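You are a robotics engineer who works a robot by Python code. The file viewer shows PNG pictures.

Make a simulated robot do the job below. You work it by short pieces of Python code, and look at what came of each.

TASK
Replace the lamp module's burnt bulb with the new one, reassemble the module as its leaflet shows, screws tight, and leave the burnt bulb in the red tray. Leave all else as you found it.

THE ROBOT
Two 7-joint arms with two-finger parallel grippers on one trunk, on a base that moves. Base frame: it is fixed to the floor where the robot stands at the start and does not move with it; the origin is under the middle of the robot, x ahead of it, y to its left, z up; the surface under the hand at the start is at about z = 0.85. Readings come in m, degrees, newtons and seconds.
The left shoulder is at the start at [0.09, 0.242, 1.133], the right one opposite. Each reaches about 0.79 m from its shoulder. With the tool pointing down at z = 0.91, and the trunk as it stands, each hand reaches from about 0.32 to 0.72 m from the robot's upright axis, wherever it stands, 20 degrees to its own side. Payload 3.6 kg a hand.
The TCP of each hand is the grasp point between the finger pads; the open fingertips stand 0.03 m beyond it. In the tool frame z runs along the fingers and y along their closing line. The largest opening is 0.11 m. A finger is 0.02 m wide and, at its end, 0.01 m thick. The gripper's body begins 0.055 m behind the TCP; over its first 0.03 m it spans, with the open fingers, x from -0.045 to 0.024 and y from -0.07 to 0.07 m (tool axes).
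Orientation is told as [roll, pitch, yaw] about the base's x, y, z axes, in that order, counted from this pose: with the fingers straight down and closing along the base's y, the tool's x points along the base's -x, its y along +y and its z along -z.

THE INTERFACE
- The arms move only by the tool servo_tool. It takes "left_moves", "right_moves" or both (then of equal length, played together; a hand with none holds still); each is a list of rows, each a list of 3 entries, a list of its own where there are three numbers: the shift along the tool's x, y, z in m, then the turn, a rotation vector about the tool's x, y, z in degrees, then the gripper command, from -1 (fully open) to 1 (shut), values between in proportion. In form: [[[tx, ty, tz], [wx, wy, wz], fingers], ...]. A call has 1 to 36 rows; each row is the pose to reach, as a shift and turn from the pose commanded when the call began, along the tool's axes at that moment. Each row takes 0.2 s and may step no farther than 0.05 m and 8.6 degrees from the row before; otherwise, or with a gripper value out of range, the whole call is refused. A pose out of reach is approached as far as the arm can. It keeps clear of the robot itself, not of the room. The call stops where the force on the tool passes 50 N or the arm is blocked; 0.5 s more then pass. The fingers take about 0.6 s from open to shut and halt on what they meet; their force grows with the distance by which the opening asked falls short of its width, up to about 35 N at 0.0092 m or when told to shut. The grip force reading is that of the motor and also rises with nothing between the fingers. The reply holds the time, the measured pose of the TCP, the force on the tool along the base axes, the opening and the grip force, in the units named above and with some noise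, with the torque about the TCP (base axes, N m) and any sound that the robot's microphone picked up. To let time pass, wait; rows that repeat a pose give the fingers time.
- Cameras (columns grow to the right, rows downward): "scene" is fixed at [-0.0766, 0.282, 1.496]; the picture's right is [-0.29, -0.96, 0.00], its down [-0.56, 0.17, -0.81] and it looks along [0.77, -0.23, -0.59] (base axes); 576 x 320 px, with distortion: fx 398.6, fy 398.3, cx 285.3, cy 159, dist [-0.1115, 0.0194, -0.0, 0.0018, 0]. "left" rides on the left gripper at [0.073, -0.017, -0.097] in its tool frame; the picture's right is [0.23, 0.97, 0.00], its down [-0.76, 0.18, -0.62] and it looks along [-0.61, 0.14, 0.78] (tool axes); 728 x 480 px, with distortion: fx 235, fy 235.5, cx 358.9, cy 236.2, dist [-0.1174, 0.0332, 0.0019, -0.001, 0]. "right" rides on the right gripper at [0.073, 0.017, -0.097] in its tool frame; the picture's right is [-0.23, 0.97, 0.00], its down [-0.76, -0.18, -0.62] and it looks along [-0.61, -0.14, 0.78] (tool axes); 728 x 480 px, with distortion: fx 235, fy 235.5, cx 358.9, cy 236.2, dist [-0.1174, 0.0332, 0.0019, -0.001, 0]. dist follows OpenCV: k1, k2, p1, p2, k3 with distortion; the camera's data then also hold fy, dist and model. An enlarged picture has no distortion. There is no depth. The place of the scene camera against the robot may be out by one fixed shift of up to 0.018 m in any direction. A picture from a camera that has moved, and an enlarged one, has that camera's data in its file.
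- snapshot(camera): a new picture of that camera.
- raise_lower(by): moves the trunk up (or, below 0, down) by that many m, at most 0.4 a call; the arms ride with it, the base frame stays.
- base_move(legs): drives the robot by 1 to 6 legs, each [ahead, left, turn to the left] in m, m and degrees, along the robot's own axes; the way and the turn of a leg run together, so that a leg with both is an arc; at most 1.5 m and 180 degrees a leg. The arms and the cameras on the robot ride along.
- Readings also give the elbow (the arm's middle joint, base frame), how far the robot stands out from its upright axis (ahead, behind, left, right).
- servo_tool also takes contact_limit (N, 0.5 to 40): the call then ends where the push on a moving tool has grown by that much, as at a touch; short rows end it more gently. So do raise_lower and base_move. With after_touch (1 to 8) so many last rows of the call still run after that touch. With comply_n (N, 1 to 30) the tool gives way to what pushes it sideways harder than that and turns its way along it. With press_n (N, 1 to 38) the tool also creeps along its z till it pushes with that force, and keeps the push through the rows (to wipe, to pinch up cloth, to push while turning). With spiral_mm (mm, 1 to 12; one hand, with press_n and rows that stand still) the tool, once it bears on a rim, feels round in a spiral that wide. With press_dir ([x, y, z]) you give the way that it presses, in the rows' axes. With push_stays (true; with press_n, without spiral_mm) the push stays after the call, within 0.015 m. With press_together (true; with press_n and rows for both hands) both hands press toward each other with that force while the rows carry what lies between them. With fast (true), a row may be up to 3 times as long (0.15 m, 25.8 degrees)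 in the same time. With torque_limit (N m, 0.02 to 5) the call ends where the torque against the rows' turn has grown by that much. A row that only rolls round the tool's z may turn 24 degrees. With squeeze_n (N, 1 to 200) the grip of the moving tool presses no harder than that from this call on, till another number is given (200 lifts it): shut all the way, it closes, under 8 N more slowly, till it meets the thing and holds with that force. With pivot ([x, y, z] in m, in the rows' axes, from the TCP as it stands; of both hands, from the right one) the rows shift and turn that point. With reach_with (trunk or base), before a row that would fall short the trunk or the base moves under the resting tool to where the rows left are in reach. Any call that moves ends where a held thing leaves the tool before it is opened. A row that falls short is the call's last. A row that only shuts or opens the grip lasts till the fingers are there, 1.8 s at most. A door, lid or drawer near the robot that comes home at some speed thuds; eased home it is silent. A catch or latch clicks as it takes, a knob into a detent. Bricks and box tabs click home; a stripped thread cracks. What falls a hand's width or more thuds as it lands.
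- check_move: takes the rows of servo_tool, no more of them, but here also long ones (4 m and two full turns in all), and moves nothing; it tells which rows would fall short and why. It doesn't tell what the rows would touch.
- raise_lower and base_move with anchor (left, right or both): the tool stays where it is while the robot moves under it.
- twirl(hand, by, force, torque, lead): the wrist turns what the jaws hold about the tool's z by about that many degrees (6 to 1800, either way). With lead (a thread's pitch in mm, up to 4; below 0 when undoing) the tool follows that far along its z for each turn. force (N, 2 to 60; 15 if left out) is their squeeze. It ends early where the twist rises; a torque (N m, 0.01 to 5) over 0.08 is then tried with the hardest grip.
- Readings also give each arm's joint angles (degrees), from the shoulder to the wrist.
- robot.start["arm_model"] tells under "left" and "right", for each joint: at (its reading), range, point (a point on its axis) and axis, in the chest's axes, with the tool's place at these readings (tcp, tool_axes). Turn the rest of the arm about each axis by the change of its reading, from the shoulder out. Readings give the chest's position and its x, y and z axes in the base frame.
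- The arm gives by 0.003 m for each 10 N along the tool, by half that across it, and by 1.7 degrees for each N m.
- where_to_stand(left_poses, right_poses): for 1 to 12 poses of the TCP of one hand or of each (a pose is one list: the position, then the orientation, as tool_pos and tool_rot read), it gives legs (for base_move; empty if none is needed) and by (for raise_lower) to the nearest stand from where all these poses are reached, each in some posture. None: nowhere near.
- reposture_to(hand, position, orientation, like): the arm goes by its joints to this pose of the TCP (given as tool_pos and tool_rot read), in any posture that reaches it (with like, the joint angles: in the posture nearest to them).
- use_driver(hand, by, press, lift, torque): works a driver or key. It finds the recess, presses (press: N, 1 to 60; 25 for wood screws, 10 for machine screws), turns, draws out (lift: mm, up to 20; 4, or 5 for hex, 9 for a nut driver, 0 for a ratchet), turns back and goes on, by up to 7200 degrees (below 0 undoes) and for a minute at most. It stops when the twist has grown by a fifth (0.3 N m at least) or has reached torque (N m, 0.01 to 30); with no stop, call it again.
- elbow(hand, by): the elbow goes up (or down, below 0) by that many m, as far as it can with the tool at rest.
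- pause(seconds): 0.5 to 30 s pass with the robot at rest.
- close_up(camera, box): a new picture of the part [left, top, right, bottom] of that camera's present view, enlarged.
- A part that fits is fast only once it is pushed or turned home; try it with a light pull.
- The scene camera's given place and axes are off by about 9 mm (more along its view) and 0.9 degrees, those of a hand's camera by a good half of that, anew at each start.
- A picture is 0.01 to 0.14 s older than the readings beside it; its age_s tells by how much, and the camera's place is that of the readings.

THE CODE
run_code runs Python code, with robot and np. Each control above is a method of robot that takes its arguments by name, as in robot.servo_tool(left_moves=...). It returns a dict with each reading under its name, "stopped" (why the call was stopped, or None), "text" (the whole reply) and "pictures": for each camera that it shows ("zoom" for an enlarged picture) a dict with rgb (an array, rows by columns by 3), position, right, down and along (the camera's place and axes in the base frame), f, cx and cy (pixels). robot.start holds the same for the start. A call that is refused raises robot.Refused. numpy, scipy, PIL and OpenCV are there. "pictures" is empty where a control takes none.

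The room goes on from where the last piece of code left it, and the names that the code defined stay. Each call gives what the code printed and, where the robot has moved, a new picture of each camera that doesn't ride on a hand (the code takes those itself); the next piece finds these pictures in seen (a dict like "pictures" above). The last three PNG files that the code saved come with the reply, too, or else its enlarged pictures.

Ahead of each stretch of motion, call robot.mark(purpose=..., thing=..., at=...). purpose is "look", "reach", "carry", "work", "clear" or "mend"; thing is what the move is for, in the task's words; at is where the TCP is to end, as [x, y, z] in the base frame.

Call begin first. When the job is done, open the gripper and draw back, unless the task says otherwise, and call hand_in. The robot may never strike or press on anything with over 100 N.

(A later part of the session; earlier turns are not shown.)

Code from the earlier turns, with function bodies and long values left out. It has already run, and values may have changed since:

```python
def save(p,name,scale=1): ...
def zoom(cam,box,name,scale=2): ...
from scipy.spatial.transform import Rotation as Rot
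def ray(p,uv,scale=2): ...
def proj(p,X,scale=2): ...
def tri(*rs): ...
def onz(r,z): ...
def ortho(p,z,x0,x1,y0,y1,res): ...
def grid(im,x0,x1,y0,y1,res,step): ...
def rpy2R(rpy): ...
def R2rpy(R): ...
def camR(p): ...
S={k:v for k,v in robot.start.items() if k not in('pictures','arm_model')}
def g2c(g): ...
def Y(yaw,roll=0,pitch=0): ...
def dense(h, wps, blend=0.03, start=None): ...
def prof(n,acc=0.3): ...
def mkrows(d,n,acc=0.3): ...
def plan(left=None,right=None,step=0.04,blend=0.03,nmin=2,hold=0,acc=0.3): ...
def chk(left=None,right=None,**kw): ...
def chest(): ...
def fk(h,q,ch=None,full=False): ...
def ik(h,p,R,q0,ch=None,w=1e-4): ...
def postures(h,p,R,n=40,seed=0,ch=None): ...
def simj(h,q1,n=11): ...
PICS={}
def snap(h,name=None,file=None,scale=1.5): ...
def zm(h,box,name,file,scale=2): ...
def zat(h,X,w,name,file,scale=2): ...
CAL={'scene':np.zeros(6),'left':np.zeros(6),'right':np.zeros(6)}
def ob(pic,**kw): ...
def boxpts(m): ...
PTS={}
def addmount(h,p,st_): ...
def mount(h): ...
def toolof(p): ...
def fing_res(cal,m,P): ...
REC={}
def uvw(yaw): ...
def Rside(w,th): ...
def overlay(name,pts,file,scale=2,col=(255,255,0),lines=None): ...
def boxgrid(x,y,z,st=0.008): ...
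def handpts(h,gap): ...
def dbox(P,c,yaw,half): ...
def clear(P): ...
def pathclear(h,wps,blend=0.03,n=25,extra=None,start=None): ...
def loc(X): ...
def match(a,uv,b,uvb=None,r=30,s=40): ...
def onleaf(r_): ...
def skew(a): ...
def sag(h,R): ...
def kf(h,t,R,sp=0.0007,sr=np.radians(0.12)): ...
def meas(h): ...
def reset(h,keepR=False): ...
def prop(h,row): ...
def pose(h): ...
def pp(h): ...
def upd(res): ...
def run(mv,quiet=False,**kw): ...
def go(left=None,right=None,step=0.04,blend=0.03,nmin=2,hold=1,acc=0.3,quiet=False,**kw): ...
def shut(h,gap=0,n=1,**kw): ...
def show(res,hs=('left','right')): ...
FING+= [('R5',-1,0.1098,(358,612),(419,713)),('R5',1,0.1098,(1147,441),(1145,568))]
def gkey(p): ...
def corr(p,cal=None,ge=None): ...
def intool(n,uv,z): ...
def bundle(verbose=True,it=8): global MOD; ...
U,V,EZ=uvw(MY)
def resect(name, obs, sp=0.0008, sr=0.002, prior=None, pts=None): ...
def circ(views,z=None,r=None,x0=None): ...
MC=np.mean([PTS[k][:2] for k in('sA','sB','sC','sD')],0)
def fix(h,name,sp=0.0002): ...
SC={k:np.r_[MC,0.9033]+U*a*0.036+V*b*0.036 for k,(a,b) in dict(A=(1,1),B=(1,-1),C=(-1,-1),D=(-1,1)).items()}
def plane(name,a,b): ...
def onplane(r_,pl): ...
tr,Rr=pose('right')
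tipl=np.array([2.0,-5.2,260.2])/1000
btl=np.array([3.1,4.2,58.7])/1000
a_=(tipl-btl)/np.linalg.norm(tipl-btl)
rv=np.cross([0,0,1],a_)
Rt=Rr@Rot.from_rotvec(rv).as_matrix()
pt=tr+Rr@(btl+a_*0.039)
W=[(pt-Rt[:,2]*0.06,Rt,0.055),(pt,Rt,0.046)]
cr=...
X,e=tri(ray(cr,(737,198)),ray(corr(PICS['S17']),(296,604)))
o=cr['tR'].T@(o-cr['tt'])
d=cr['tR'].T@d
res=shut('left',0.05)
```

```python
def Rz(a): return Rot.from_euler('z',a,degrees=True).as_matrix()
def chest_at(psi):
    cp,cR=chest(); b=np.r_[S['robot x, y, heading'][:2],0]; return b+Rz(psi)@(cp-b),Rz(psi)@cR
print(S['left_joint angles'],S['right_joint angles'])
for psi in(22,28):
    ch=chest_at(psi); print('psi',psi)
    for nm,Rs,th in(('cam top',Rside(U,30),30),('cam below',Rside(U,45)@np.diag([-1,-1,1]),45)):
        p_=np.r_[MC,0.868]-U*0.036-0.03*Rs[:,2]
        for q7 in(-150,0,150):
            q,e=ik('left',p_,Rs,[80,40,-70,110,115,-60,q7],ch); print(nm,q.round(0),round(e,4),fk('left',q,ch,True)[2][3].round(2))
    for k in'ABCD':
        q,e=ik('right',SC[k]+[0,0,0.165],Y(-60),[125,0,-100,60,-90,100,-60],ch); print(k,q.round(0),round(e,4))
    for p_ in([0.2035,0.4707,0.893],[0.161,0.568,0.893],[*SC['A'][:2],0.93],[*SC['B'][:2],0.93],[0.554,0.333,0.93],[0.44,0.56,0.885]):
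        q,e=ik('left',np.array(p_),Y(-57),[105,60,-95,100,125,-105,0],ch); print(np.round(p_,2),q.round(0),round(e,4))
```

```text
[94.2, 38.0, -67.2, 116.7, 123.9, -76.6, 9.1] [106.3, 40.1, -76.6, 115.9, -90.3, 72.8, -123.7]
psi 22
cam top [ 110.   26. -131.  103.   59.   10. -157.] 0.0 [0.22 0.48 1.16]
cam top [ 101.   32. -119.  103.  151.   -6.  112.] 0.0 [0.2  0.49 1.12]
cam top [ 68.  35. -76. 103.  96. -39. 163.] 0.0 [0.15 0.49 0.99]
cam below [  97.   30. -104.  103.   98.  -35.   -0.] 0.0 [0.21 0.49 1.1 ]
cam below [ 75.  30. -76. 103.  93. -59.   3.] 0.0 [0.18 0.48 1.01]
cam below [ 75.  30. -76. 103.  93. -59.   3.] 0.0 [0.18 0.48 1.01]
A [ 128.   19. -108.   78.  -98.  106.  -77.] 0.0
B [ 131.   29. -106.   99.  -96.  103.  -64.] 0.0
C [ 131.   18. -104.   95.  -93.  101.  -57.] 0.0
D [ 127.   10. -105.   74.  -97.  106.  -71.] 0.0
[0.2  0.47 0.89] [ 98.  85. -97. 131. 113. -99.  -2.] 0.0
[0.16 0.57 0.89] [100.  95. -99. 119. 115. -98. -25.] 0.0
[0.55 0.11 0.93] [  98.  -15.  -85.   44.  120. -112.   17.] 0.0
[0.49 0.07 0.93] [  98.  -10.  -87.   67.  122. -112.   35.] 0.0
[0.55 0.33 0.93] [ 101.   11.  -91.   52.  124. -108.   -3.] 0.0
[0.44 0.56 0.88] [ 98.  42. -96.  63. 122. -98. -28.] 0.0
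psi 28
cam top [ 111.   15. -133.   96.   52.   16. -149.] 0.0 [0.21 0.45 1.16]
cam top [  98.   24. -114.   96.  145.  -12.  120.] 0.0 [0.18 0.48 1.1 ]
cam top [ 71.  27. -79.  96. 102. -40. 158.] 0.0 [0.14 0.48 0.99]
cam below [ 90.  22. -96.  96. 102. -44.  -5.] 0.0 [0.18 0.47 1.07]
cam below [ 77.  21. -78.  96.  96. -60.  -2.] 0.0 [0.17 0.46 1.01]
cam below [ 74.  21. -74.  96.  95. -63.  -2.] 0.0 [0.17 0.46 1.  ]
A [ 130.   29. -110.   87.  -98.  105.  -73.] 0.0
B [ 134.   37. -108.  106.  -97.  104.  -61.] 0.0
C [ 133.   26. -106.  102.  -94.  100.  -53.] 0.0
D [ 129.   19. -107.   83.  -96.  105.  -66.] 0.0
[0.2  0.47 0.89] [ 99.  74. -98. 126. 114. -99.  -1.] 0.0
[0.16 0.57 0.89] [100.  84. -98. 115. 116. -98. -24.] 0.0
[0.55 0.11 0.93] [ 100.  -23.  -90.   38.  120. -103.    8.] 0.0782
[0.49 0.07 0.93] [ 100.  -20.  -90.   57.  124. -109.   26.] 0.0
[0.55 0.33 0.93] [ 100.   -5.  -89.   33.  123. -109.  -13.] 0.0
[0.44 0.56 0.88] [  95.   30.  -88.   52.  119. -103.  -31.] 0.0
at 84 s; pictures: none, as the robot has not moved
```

```python
PSI=17; b0=np.r_[S['robot x, y, heading'][:2],0]
def pre_(p,R): return b0+Rz(-PSI)@(np.array(p)-b0),Rz(-PSI)@R
RS=Rside(U,48)@np.diag([-1,-1,1]); PS=np.r_[MC,0.868]-U*0.036-0.03*RS[:,2]
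tl,Rl=pose('left'); tr,Rr=pose('right')
pl_,Rl_=pre_(PS-0.135*RS[:,2],RS); pr_,Rr_=pre_([0.48,0.0,1.115],Y(-60)); print(pl_,R2rpy(Rl_),pr_,R2rpy(Rr_))
WL=[(tl-Rl[:,2]*0.055,Rl,0.05),(pl_,Rl_,0.11)]
WR=[(tr+[0,-0.012,0.004],Rr),(pr_,Rr_)]
drv=np.array([[0,0,z] for z in np.arange(0.03,0.165,0.005)])
mv=plan(left=WL,right=WR,step=0.035,blend=0.02); print(robot.check_move(**mv)['text'])
def rowpose(h,row):
    t,R=pose(h); return t+R@np.array(row[0]),R@Rot.from_rotvec(np.radians(row[1])).as_matrix(),(1-row[2])*0.055
from scipy.spatial import cKDTree
def bothclear(mv,drvh='right'):
    n=len(list(mv.values())[0])
    for i in range(n):
        C={}
        for h in('left','right'):
            t,R,g=rowpose(h,mv[h+'_moves'][i]) if h+'_moves' in mv else (*pose(h),S[h+'_finger_gap'])
            P=handpts(h,max(g,0.029) if h==drvh else g)
            if h==drvh: P=np.concatenate([P,drv])
            C[h]=t+P@R.T
        print(i,round(cKDTree(C['left']).query(C['right'])[0].min(),3),{h:round(min(clear(C[h]).values()),3) for h in C})
bothclear(mv)
```

```text
[0.4774 0.1133 0.9906] [ -0.     -42.     -73.8773] [ 0.4588 -0.1397  1.115 ] [  0.   0. -77.]
every row is in reach
0 0.016 {'left': np.float64(0.114), 'right': np.float64(0.047)}
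1 0.02 {'left': np.float64(0.116), 'right': np.float64(0.051)}
2 0.023 {'left': np.float64(0.118), 'right': np.float64(0.052)}
3 0.025 {'left': np.float64(0.121), 'right': np.float64(0.051)}
4 0.028 {'left': np.float64(0.126), 'right': np.float64(0.05)}
5 0.039 {'left': np.float64(0.133), 'right': np.float64(0.05)}
6 0.054 {'left': np.float64(0.137), 'right': np.float64(0.052)}
7 0.069 {'left': np.float64(0.134), 'right': np.float64(0.056)}
8 0.084 {'left': np.float64(0.125), 'right': np.float64(0.064)}
9 0.101 {'left': np.float64(0.113), 'right': np.float64(0.075)}
10 0.116 {'left': np.float64(0.102), 'right': np.float64(0.088)}
11 0.13 {'left': np.float64(0.091), 'right': np.float64(0.085)}
12 0.142 {'left': np.float64(0.079), 'right': np.float64(0.08)}
13 0.156 {'left': np.float64(0.068), 'right': np.float64(0.076)}
14 0.168 {'left': np.float64(0.057), 'right': np.float64(0.076)}
15 0.178 {'left': np.float64(0.047), 'right': np.float64(0.076)}
16 0.187 {'left': np.float64(0.039), 'right': np.float64(0.077)}
17 0.194 {'left': np.float64(0.033), 'right': np.float64(0.077)}
18 0.198 {'left': np.float64(0.028), 'right': np.float64(0.078)}
19 0.201 {'left': np.float64(0.026), 'right': np.float64(0.078)}
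20 0.202 {'left': np.float64(0.025), 'right': np.float64(0.078)}
at 84 s; pictures: scene
```

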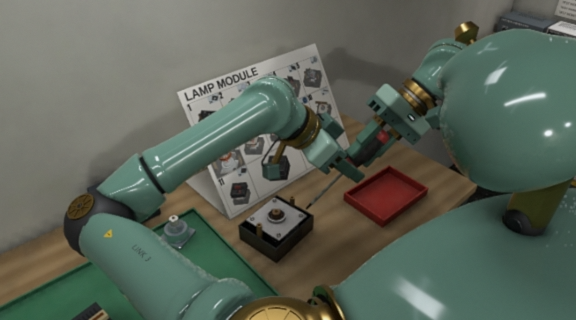

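```python
robot.mark(purpose='carry',thing='screwdriver, upright toward the screws',at=[0.48,0.0,1.115])
run(mv)
res=upd(robot.base_move(legs=[[0,0,PSI]])); print(res['text'])
reset('left'); reset('right'); pp('left'); pp('right')
p=snap('scene'); print({k:v for k,v in p.items() if k!='rgb'})
zat('scene',np.r_[MC,0.91],130,'S19','a.png')
zm('right',[264,90,464,222],'R16','b.png')
snap('left','L17','c.png',2)
```

```text
t 88.2 stopped: None
left pos [0.4767, 0.1137, 0.9905] rot [0.2, -42.2, -74.3] F [-0.7, -0.7, -0.6] T [0.0, 0.0, -0.02] gap 0.109 gf 0.2 q [83, 54, -68, 120, 112, -71, 8]
right pos [0.4617, -0.1381, 1.1135] rot [0.2, 0.3, -76.7] F [0.1, 1.0, 0.0] T [0.0, -0.01, 0.01] gap 0.029 gf 35.3 q [132, 35, -97, 103, -102, 116, -74]
  innov mm [-0.7  0.4 -0.1] [-0.1 -1.2 -0.7] deg [-0.15 -0.2  -0.29]
left est [0.4771 0.1131 0.9903] [  0.12 -42.14 -74.16] sd [0.39 0.38 0.39]
  innov mm [ 2.9  1.6 -1.5] [-0.  -0.6  0.1] deg [ 0.34 -0.13  0.3 ]
right est [ 0.4601 -0.1392  1.1144] [  0.17   0.22 -76.78] sd [0.38 0.38 0.38]
time: 89.6
left_tool_pos: [0.4243, 0.2448, 0.9901]
left_tool_rot: [0.2, -42.1, -57.6]
left_ft_force: [0.5, -0.4, -0.7]
left_torque: [0.0, -0.02, -0.01]
left_finger_gap: 0.109
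left_grip_force: 0.1
left_joint angles: [83.0, 53.5, -67.7, 120.1, 111.5, -70.8, 7.9]
left_elbow: [0.1419, 0.5408, 1.0763]
right_tool_pos: [0.4809, -0.0022, 1.1138]
right_tool_rot: [0.0, 0.0, -59.9]
right_ft_force: [-0.3, -0.1, -0.5]
right_torque: [-0.01, -0.02, 0.02]
right_finger_gap: 0.029
right_grip_force: 34.7
right_joint angles: [132.6, 34.5, -97.7, 102.8, -101.5, 116.0, -74.3]
right_elbow: [0.4267, -0.2849, 1.2708]
trunk travel left (down, up): [-0.248, 0.515]
robot x, y, heading: [0.0005, 0.0003, 17.0]
stands out: [0.547, 0.295, 0.546, 0.46]
chest position: [0.0694, 0.0198, 1.1347]
chest axes: [[0.9384, 0.283, -0.1986], [-0.2886, 0.9575, 0.0006], [0.1903, 0.0568, 0.9801]]
left est [0.4243 0.2449 0.9903] [  0.18 -42.17 -57.58] sd [0.49 0.49 0.49]
right est [ 0.4812 -0.0022  1.1138] [ -0.01   0.   -59.89] sd [0.49 0.49 0.49]
{'position': array([-0.0766,  0.282 ,  1.496 ]), 'right': array([-0.2863, -0.9581,  0.    ]), 'down': array([-0.5642,  0.1686, -0.8082]), 'along': array([ 0.7744, -0.2314, -0.5889]), 'f': 398.6, 'cx': 285.3, 'cy': 159.0, 'fy': 398.3, 'dist': array([-0.1115,  0.0194, -0.    ,  0.0018,  0.    ]), 'model': 'radial', 'age_s': 0.082, 'cam': 'scene'}
at 90 s; pictures: scene, a.png, b.png, c.png
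```

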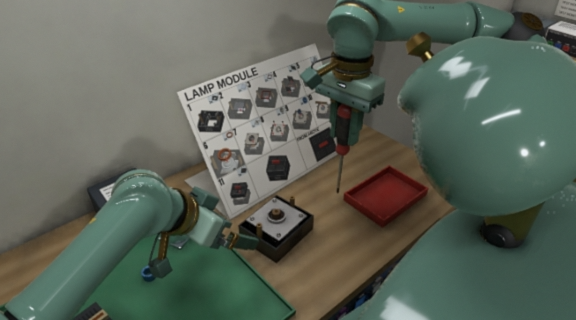

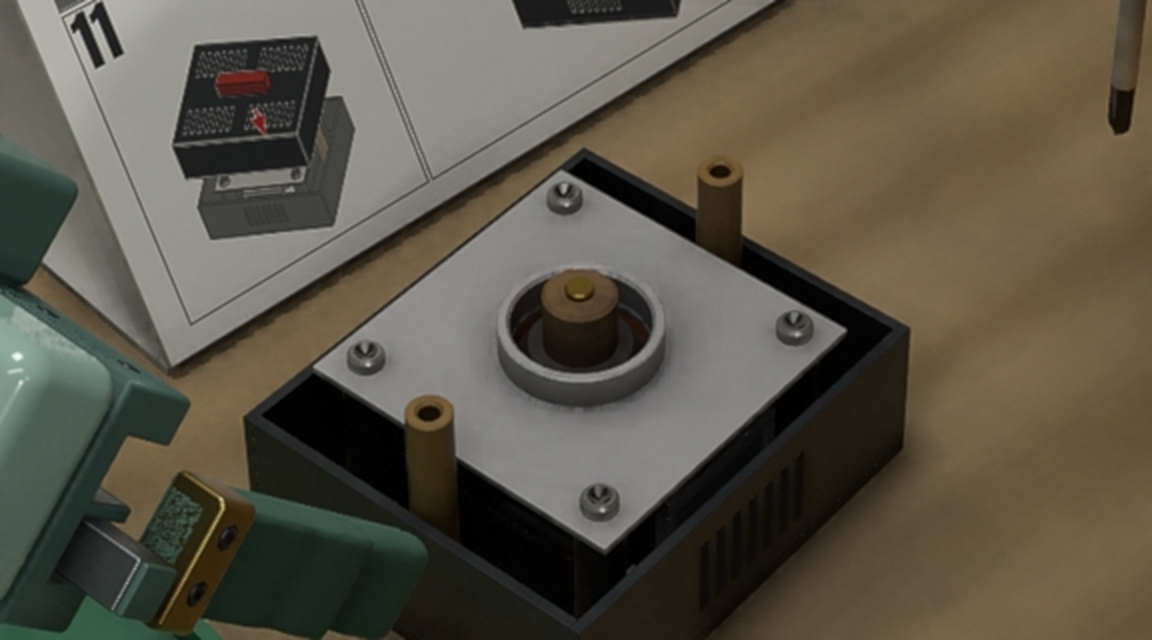

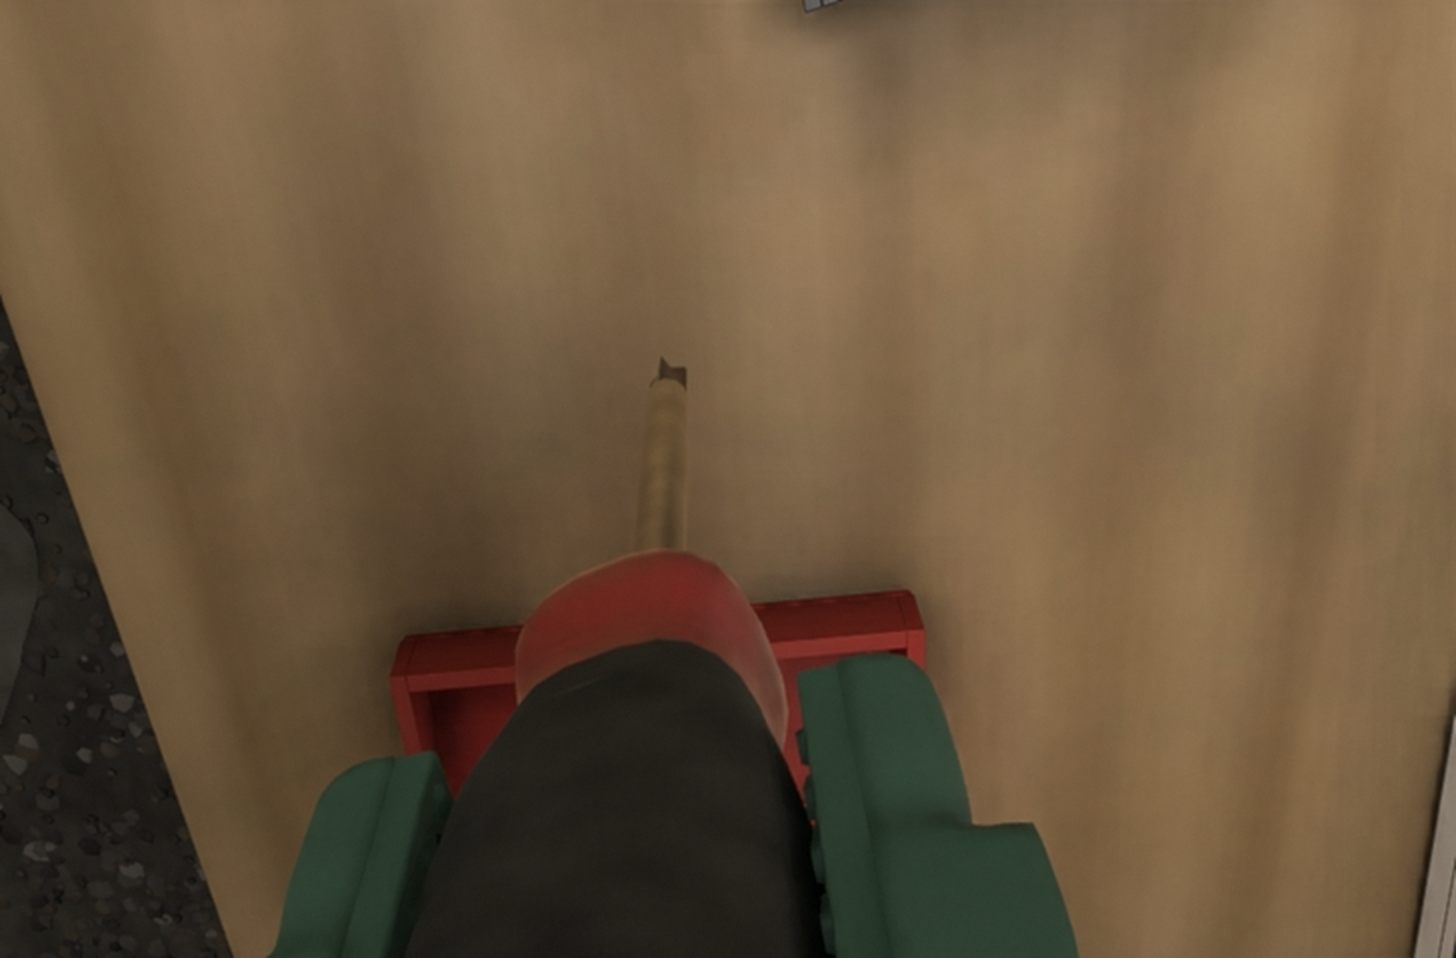

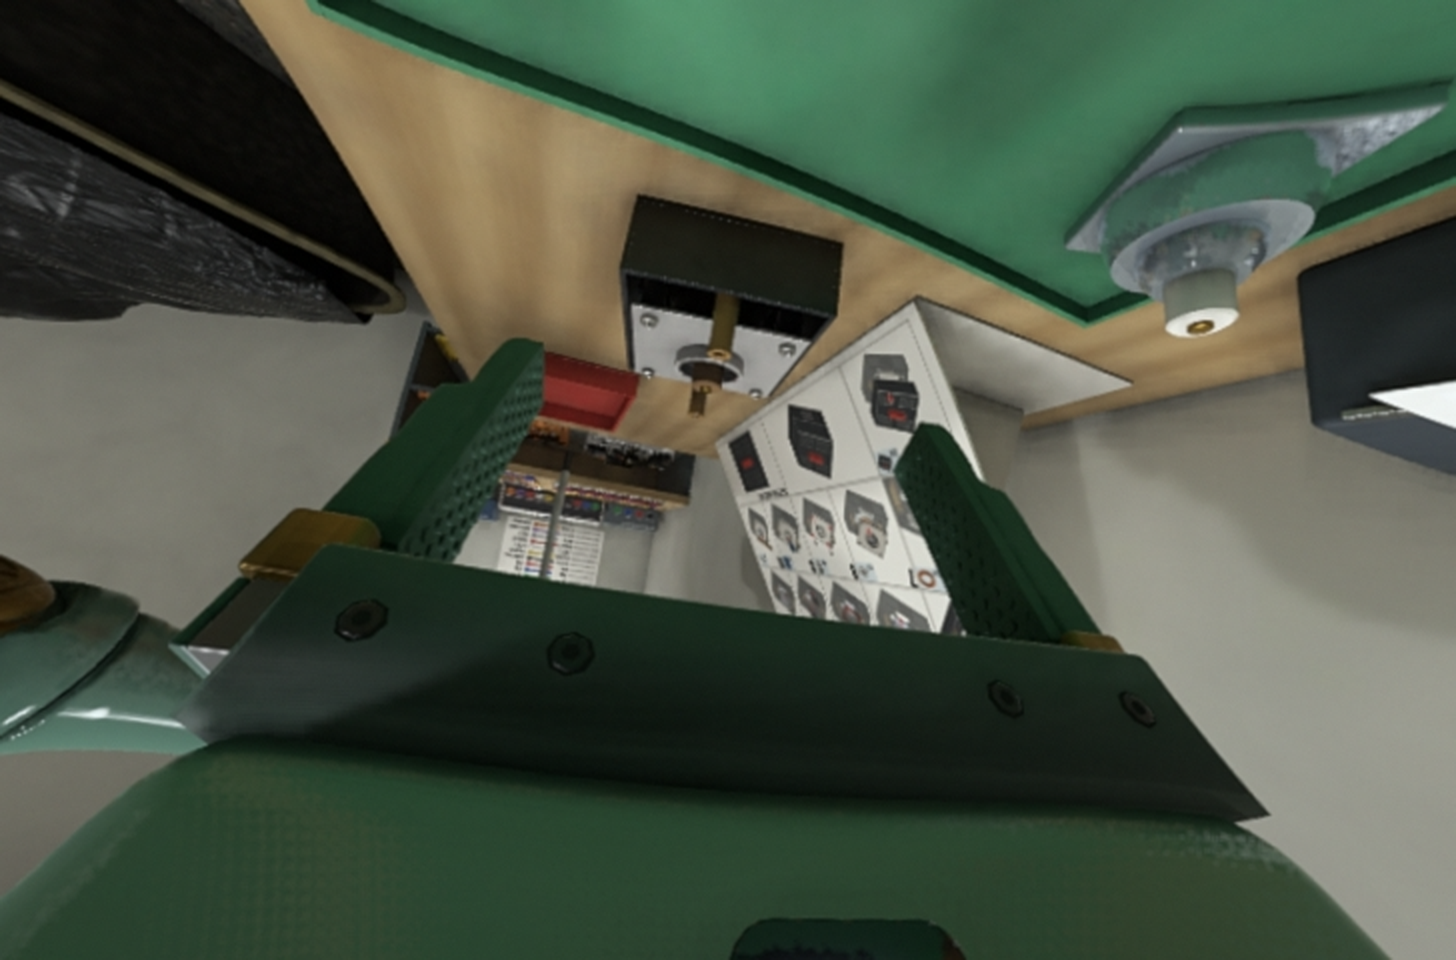

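```python
zm('left',[250,85,480,255],'L18','a.png')
zm('right',[280,0,520,158],'R17','b.png')
```

```text
at 90 s; pictures: a.png, b.png
```

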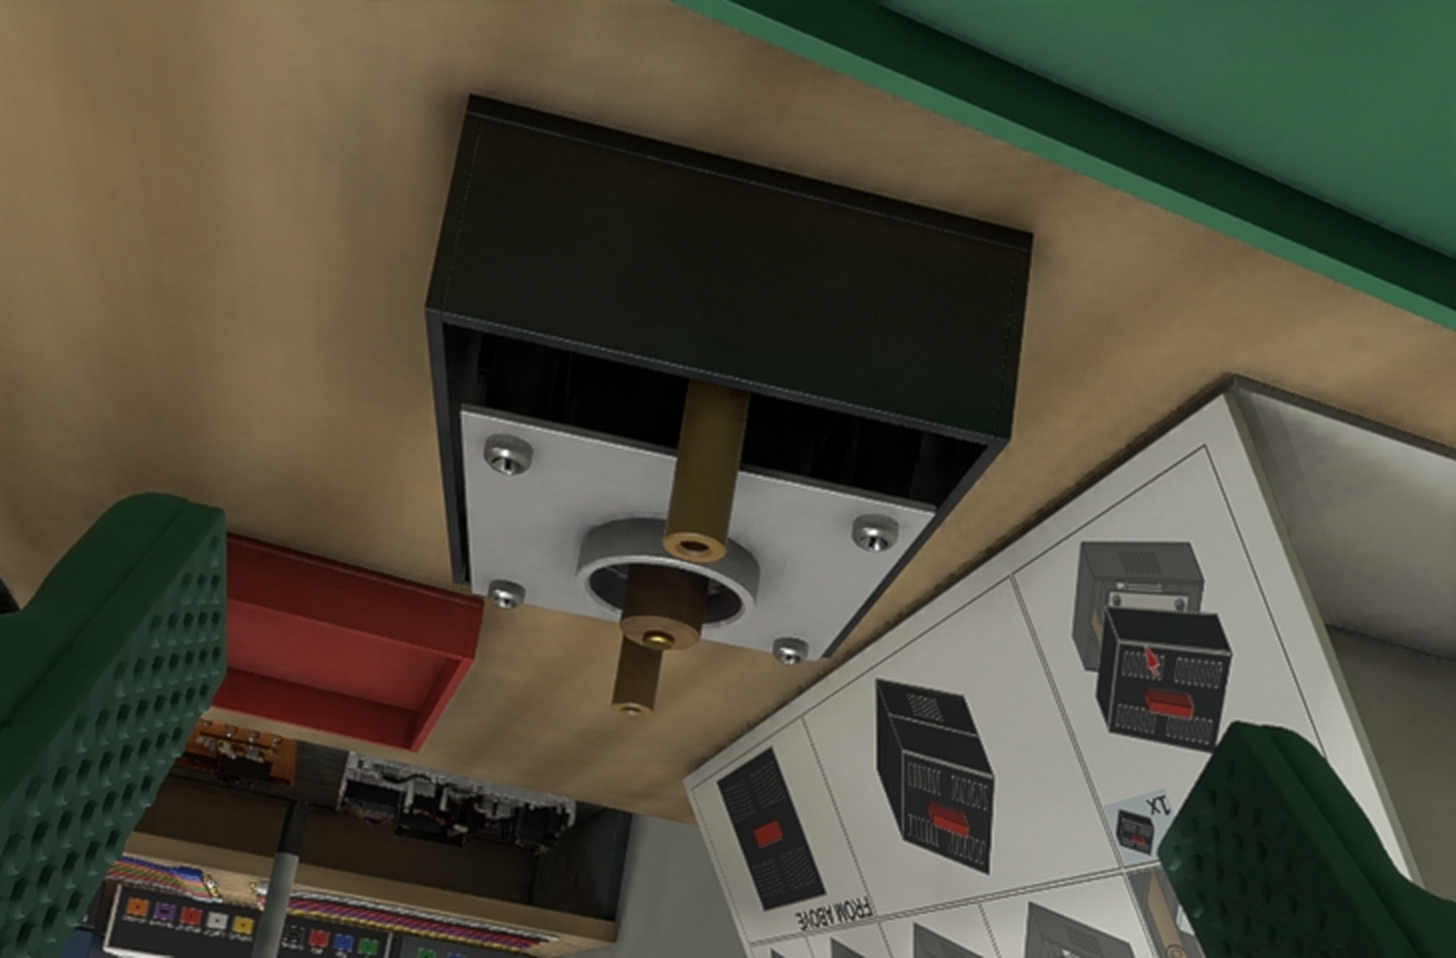

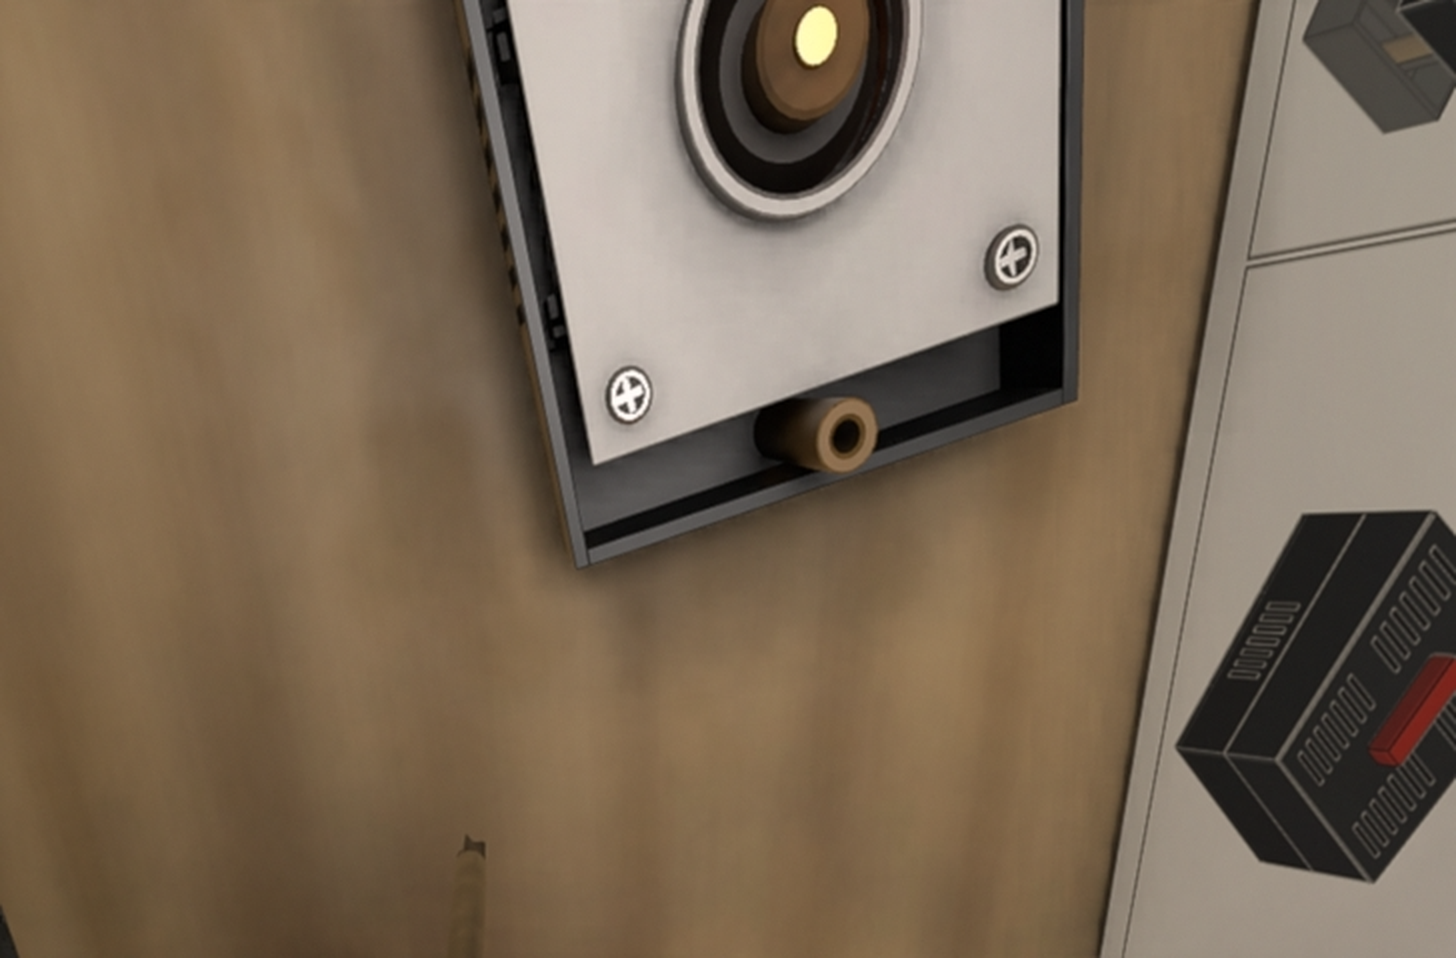

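```python
ob('L18',hC=(426,309),hD=(1010,439),pC=(461,409),pD=(936,512),**{'post-':(694,546),'post+':(632,710)},sC=(507,460),sD=(875,538),sB=(505,599),sA=(790,655),LF=(1206,445),T1=(473,658))
ob('R17',hA=(1077,401),hB=(578,570),pB=(594,465),pA=(1058,302),sA=(1014,256),sB=(630,394),**{'post+':(846,434)})
ob('S19',hB=(910,327),hC=(579,633),hD=(244,417),hA=(584,148),pC=(605,549),LF=(192,325))
FING+=[('L18',-1,0.109,(224,508),(226,668)),('L18',1,0.109,(1235,723),(1159,848))]
bundle(False); print({k:(v[:3]*1000).round(2) for k,v in CAL.items()})
MC=np.mean([PTS[k][:2] for k in('sA','sB','sC','sD')],0); print(MC)
fix('left','L18'); fix('right','R17')
cr=corr(PICS['R16']); cs=corr(PICS['S19']); cl=corr(PICS['L18'])
for rs in([ray(cs,(1122,90)),ray(cl,(287,853)),ray(cr,(668,395))],[ray(cs,(1119,134)),ray(cl,(299,797))]):
    X,e=tri(*rs); print(cr['tR'].T@(X-cr['tt'])*1000,e)
print(intool('R16',(668,395),0.1475),intool('R16',(661,560),0.075))
```

```text
{'scene': array([-7.5 ,  5.65,  8.57]), 'left': array([-4.72, -2.13,  9.22]), 'right': array([ 2.89, -0.33, 10.87])}
[0.5037 0.1245]
left est [0.4252 0.2458 0.9905] [  0.16 -42.2  -57.54] sd [0.19 0.19 0.19]
right est [ 0.4818 -0.0016  1.114 ] [ -0.     0.02 -59.9 ] sd [0.19 0.19 0.19]
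[  0.3149   2.064  148.0291] [np.float64(1.0), np.float64(0.7), np.float64(0.5)]
[ -0.6525   2.1405 163.481 ] [np.float64(0.1), np.float64(0.1)]
[ -0.006    2.3315 147.5   ] [ 4.0517  2.4899 75.    ]
at 90 s; pictures: none, as the robot has not moved
```

```python
TIP=np.array([-0.0002,0.0023,0.1634])
def overs(k,dz,yaw=-60): R=Y(yaw); return PTS['s'+k]+[0,0,dz]-R@TIP,R
PS=np.r_[MC,0.868]-U*0.036-0.03*RS[:,2]
WL=[(PS-0.07*RS[:,2],RS,0.11),(PS-0.032*RS[:,2],RS,0.11)]
WR=[overs('B',0.04),overs('B',0.012)]
mv=plan(left=WL,right=WR,step=0.03,blend=0.02,hold=1); print(robot.check_move(**mv)['text'])
robot.mark(purpose='reach',thing='housing (left hand) and first screw (driver)',at=overs('B',0.005)[0].tolist())
run(mv)
zm('left',[200,85,530,305],'L19','a.png')
zat('scene',np.r_[MC,0.91],100,'S20','b.png')
```

```text
every row is in reach
t 91.1 stopped: None
left pos [0.461, 0.1884, 0.9131] rot [0.1, -42.1, -57.0] F [0.0, -0.5, -0.3] T [-0.02, -0.02, 0.0] gap 0.109 gf 0.0 q [76, 41, -73, 112, 95, -65, 10]
right pos [0.4908, 0.0735, 1.0795] rot [0.0, -0.1, -59.9] F [0.7, 0.7, -1.7] T [0.02, 0.0, -0.02] gap 0.029 gf 35.3 q [126, 22, -98, 93, -103, 111, -70]
  innov mm [-0.3 -1.  -1. ] [-0.2 -0.1 -0.5] deg [-0.04 -0.12 -0.06]
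left est [0.4612 0.1891 0.9138] [  0.04 -42.07 -56.95] sd [0.31 0.3  0.3 ]
  innov mm [-0.4 -0.3  1.2] [ 0.1 -0.4  0.3] deg [-0.09 -0.05  0.1 ]
right est [0.4911 0.0736 1.079 ] [  0.02  -0.05 -59.98] sd [0.28 0.28 0.28]
at 91 s; pictures: scene, a.png, b.png
```

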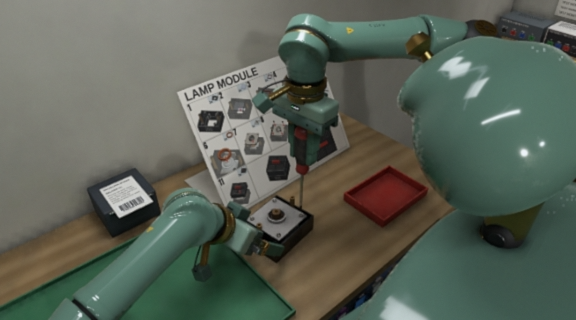

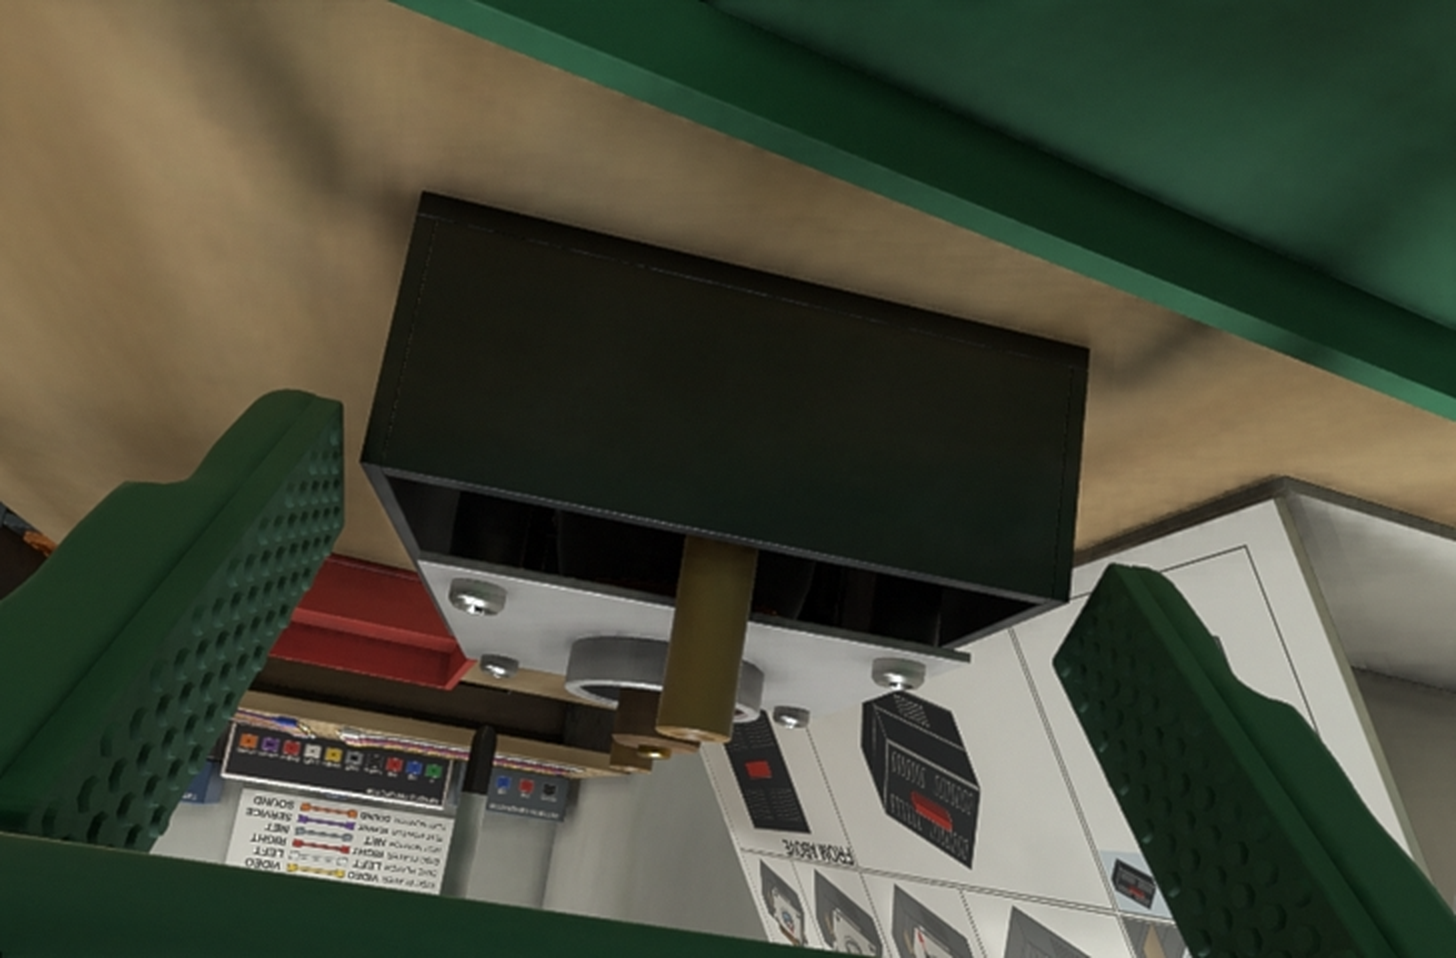

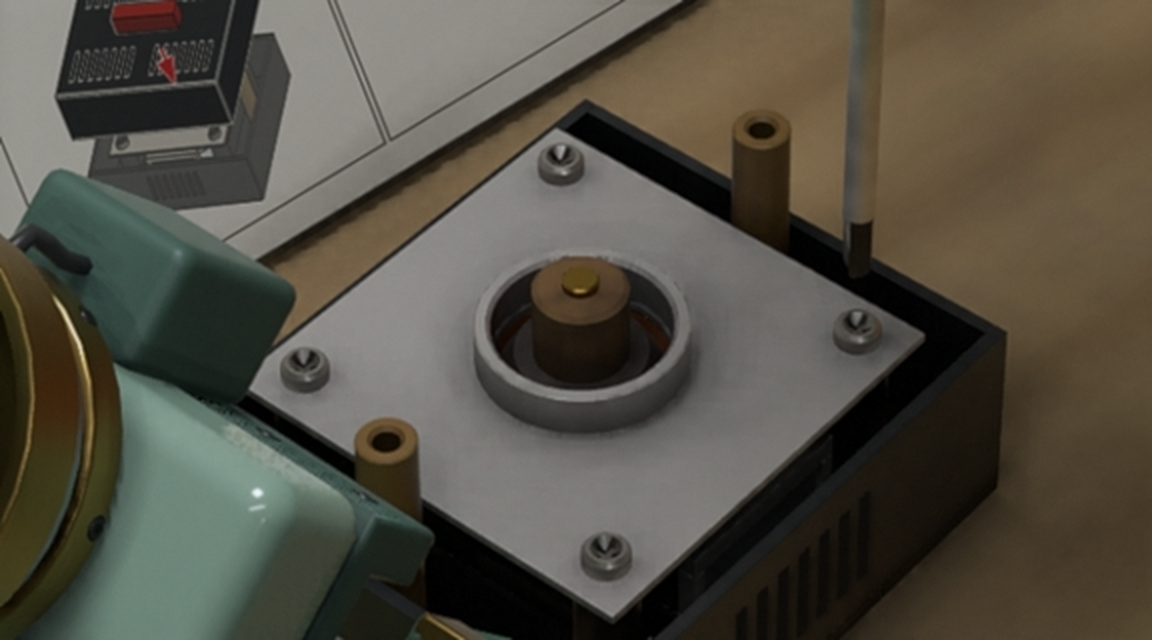

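```python
cl=resect('L19',dict(hC=(361,461),hD=(1070,601),pC=(419,560),pD=(971,660),**{'post-':(692,735)},LF=(1246,546),sB=(498,672)),prior=pose('left'),sp=0.0005)
fix('left','L19')
X,e=tri(ray(cl,(485,727)),ray(corr(PICS['S20']),(856,277))); print('tip-screw',(X-PTS['sB'])*1000,e)
dB=PTS['sB']+[0,0,0.006]-X
tr,Rr=pose('right')
go(left=[(PS,RS,0.11)],right=[(tr+dB,Rr)],step=0.012,contact_limit=6)
robot.mark(purpose='work',thing='housing, held still',at=PS.tolist())
shut('left',0,squeeze_n=200)
zm('left',[200,110,530,330],'L20','a.png')
zat('scene',np.r_[MC,0.91],100,'S21','b.png')
```

```text
L19 err mm [0.7 0.5 0.5] deg [0.02 0.03 0.04] res 0.9 tcp [0.4617 0.1895 0.9139] [  0.02 -42.1  -56.95]
left est [0.4617 0.1894 0.9139] [  0.03 -42.08 -56.95] sd [0.19 0.19 0.19]
tip-screw [-1.1101  0.9251 13.2047] [np.float64(0.1), np.float64(0.1)]
t 92.8 stopped: None
left pos [0.4721, 0.1712, 0.8908] rot [0.1, -42.1, -57.0] F [0.5, -0.2, -1.1] T [0.01, 0.0, 0.02] gap 0.109 gf 0.2 q [74, 37, -74, 109, 91, -63, 10]
right pos [0.4915, 0.0728, 1.0717] rot [-0.1, -0.1, -59.9] F [-0.1, 0.6, -0.5] T [0.02, -0.02, 0.0] gap 0.029 gf 34.7 q [126, 22, -98, 93, -103, 110, -69]
  innov mm [-0.9 -0.2  0.5] [-2.2 -0.6  0.4] deg [-0.04 -0.12 -0.06]
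left est [0.4728 0.1714 0.8904] [  0.01 -42.03 -56.93] sd [0.21 0.21 0.21]
  innov mm [-0.7  0.1 -0.1] [-0.1  0.6  0.5] deg [-0.11  0.08  0.08]
right est [0.492  0.0728 1.0719] [ -0.01  -0.06 -59.96] sd [0.25 0.25 0.25]
t 93.8 stopped: None
left pos [0.4723, 0.1713, 0.8912] rot [0.1, -42.1, -57.0] F [-0.01, 0.04, 0.79] T [0.29, -0.1, -0.04] gap 0.1037 gf 35.4 q [74, 37, -74, 109, 91, -63, 10]
left est [0.4728 0.1714 0.8904] [  0.01 -42.03 -56.93] sd [0.22 0.22 0.22]
at 94 s; pictures: scene, a.png, b.png
```

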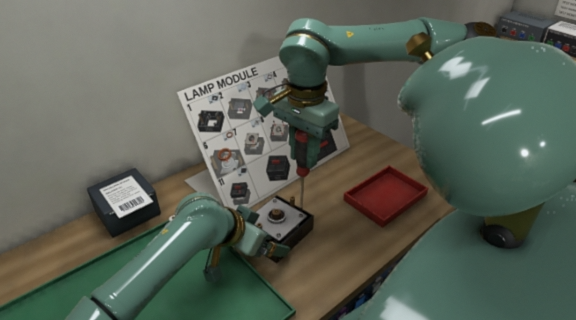

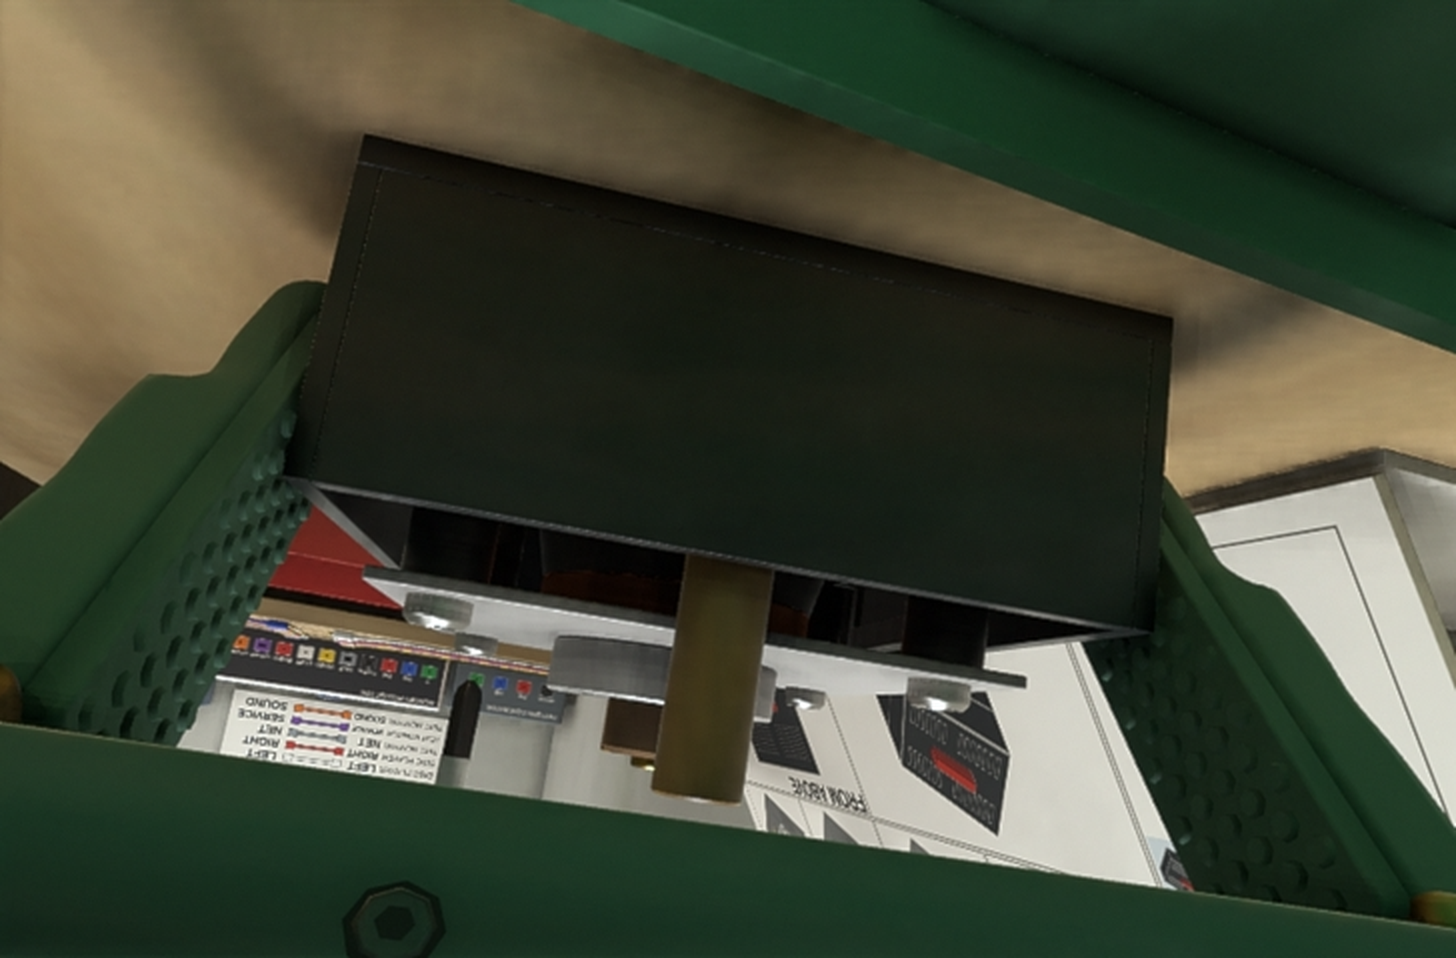

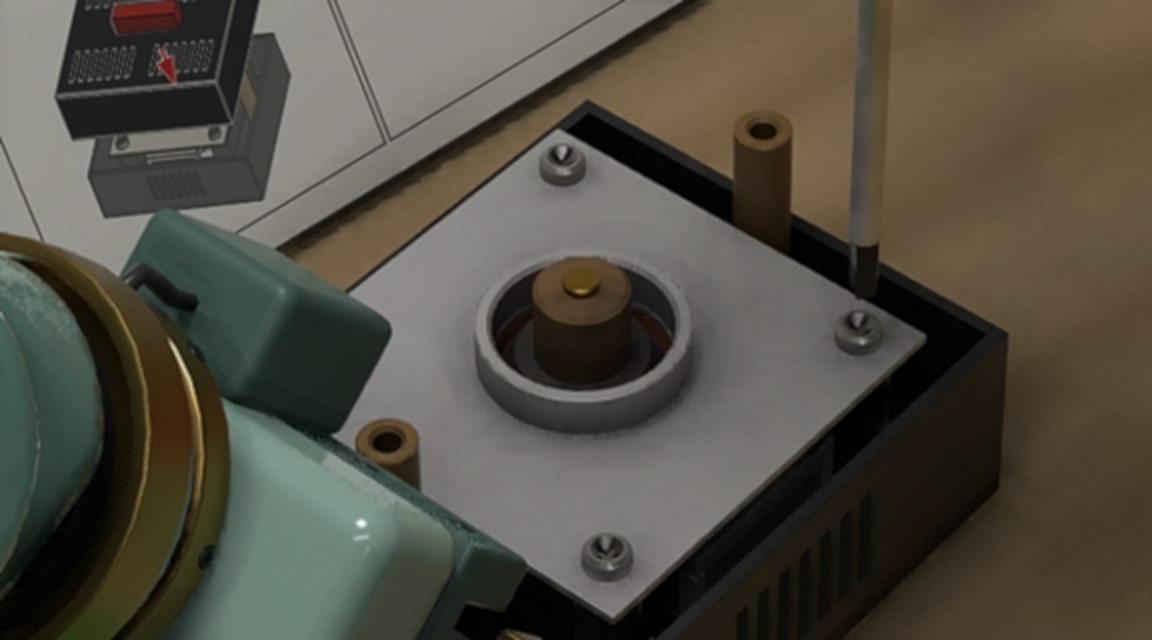

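```python
robot.mark(purpose='work',thing='first screw, loosened with the driver',at=overs('B',0.005)[0].tolist())
res=upd(robot.use_driver(hand='right',by=-360,press=10,lift=4)); show(res)
reset('right'); pp('right')
zm('left',[200,110,530,330],'L21','a.png')
zat('scene',np.r_[MC,0.91],100,'S22','b.png')
```

```text
t 147.1 stopped: None
left pos [0.472, 0.1712, 0.8912] rot [0.1, -42.2, -57.1] F [-0.7, -0.2, 0.2] T [-0.24, -0.03, -0.12] gap 0.1037 gf 34.8 q [73, 37, -74, 108, 91, -63, 9]
right pos [0.492, 0.0738, 1.0702] rot [-0.7, 0.3, 9.4] F [-0.9, 0.0, -1.0] T [-0.01, -0.02, 0.0] gap 0.0289 gf 34.8 q [129, 21, -104, 93, -97, 105, -138]
  | turned: -250.0
right est [0.4925 0.0735 1.0706] [-0.63  0.32  9.3 ] sd [0.49 0.49 0.49]
at 147 s; pictures: scene, a.png, b.png
```

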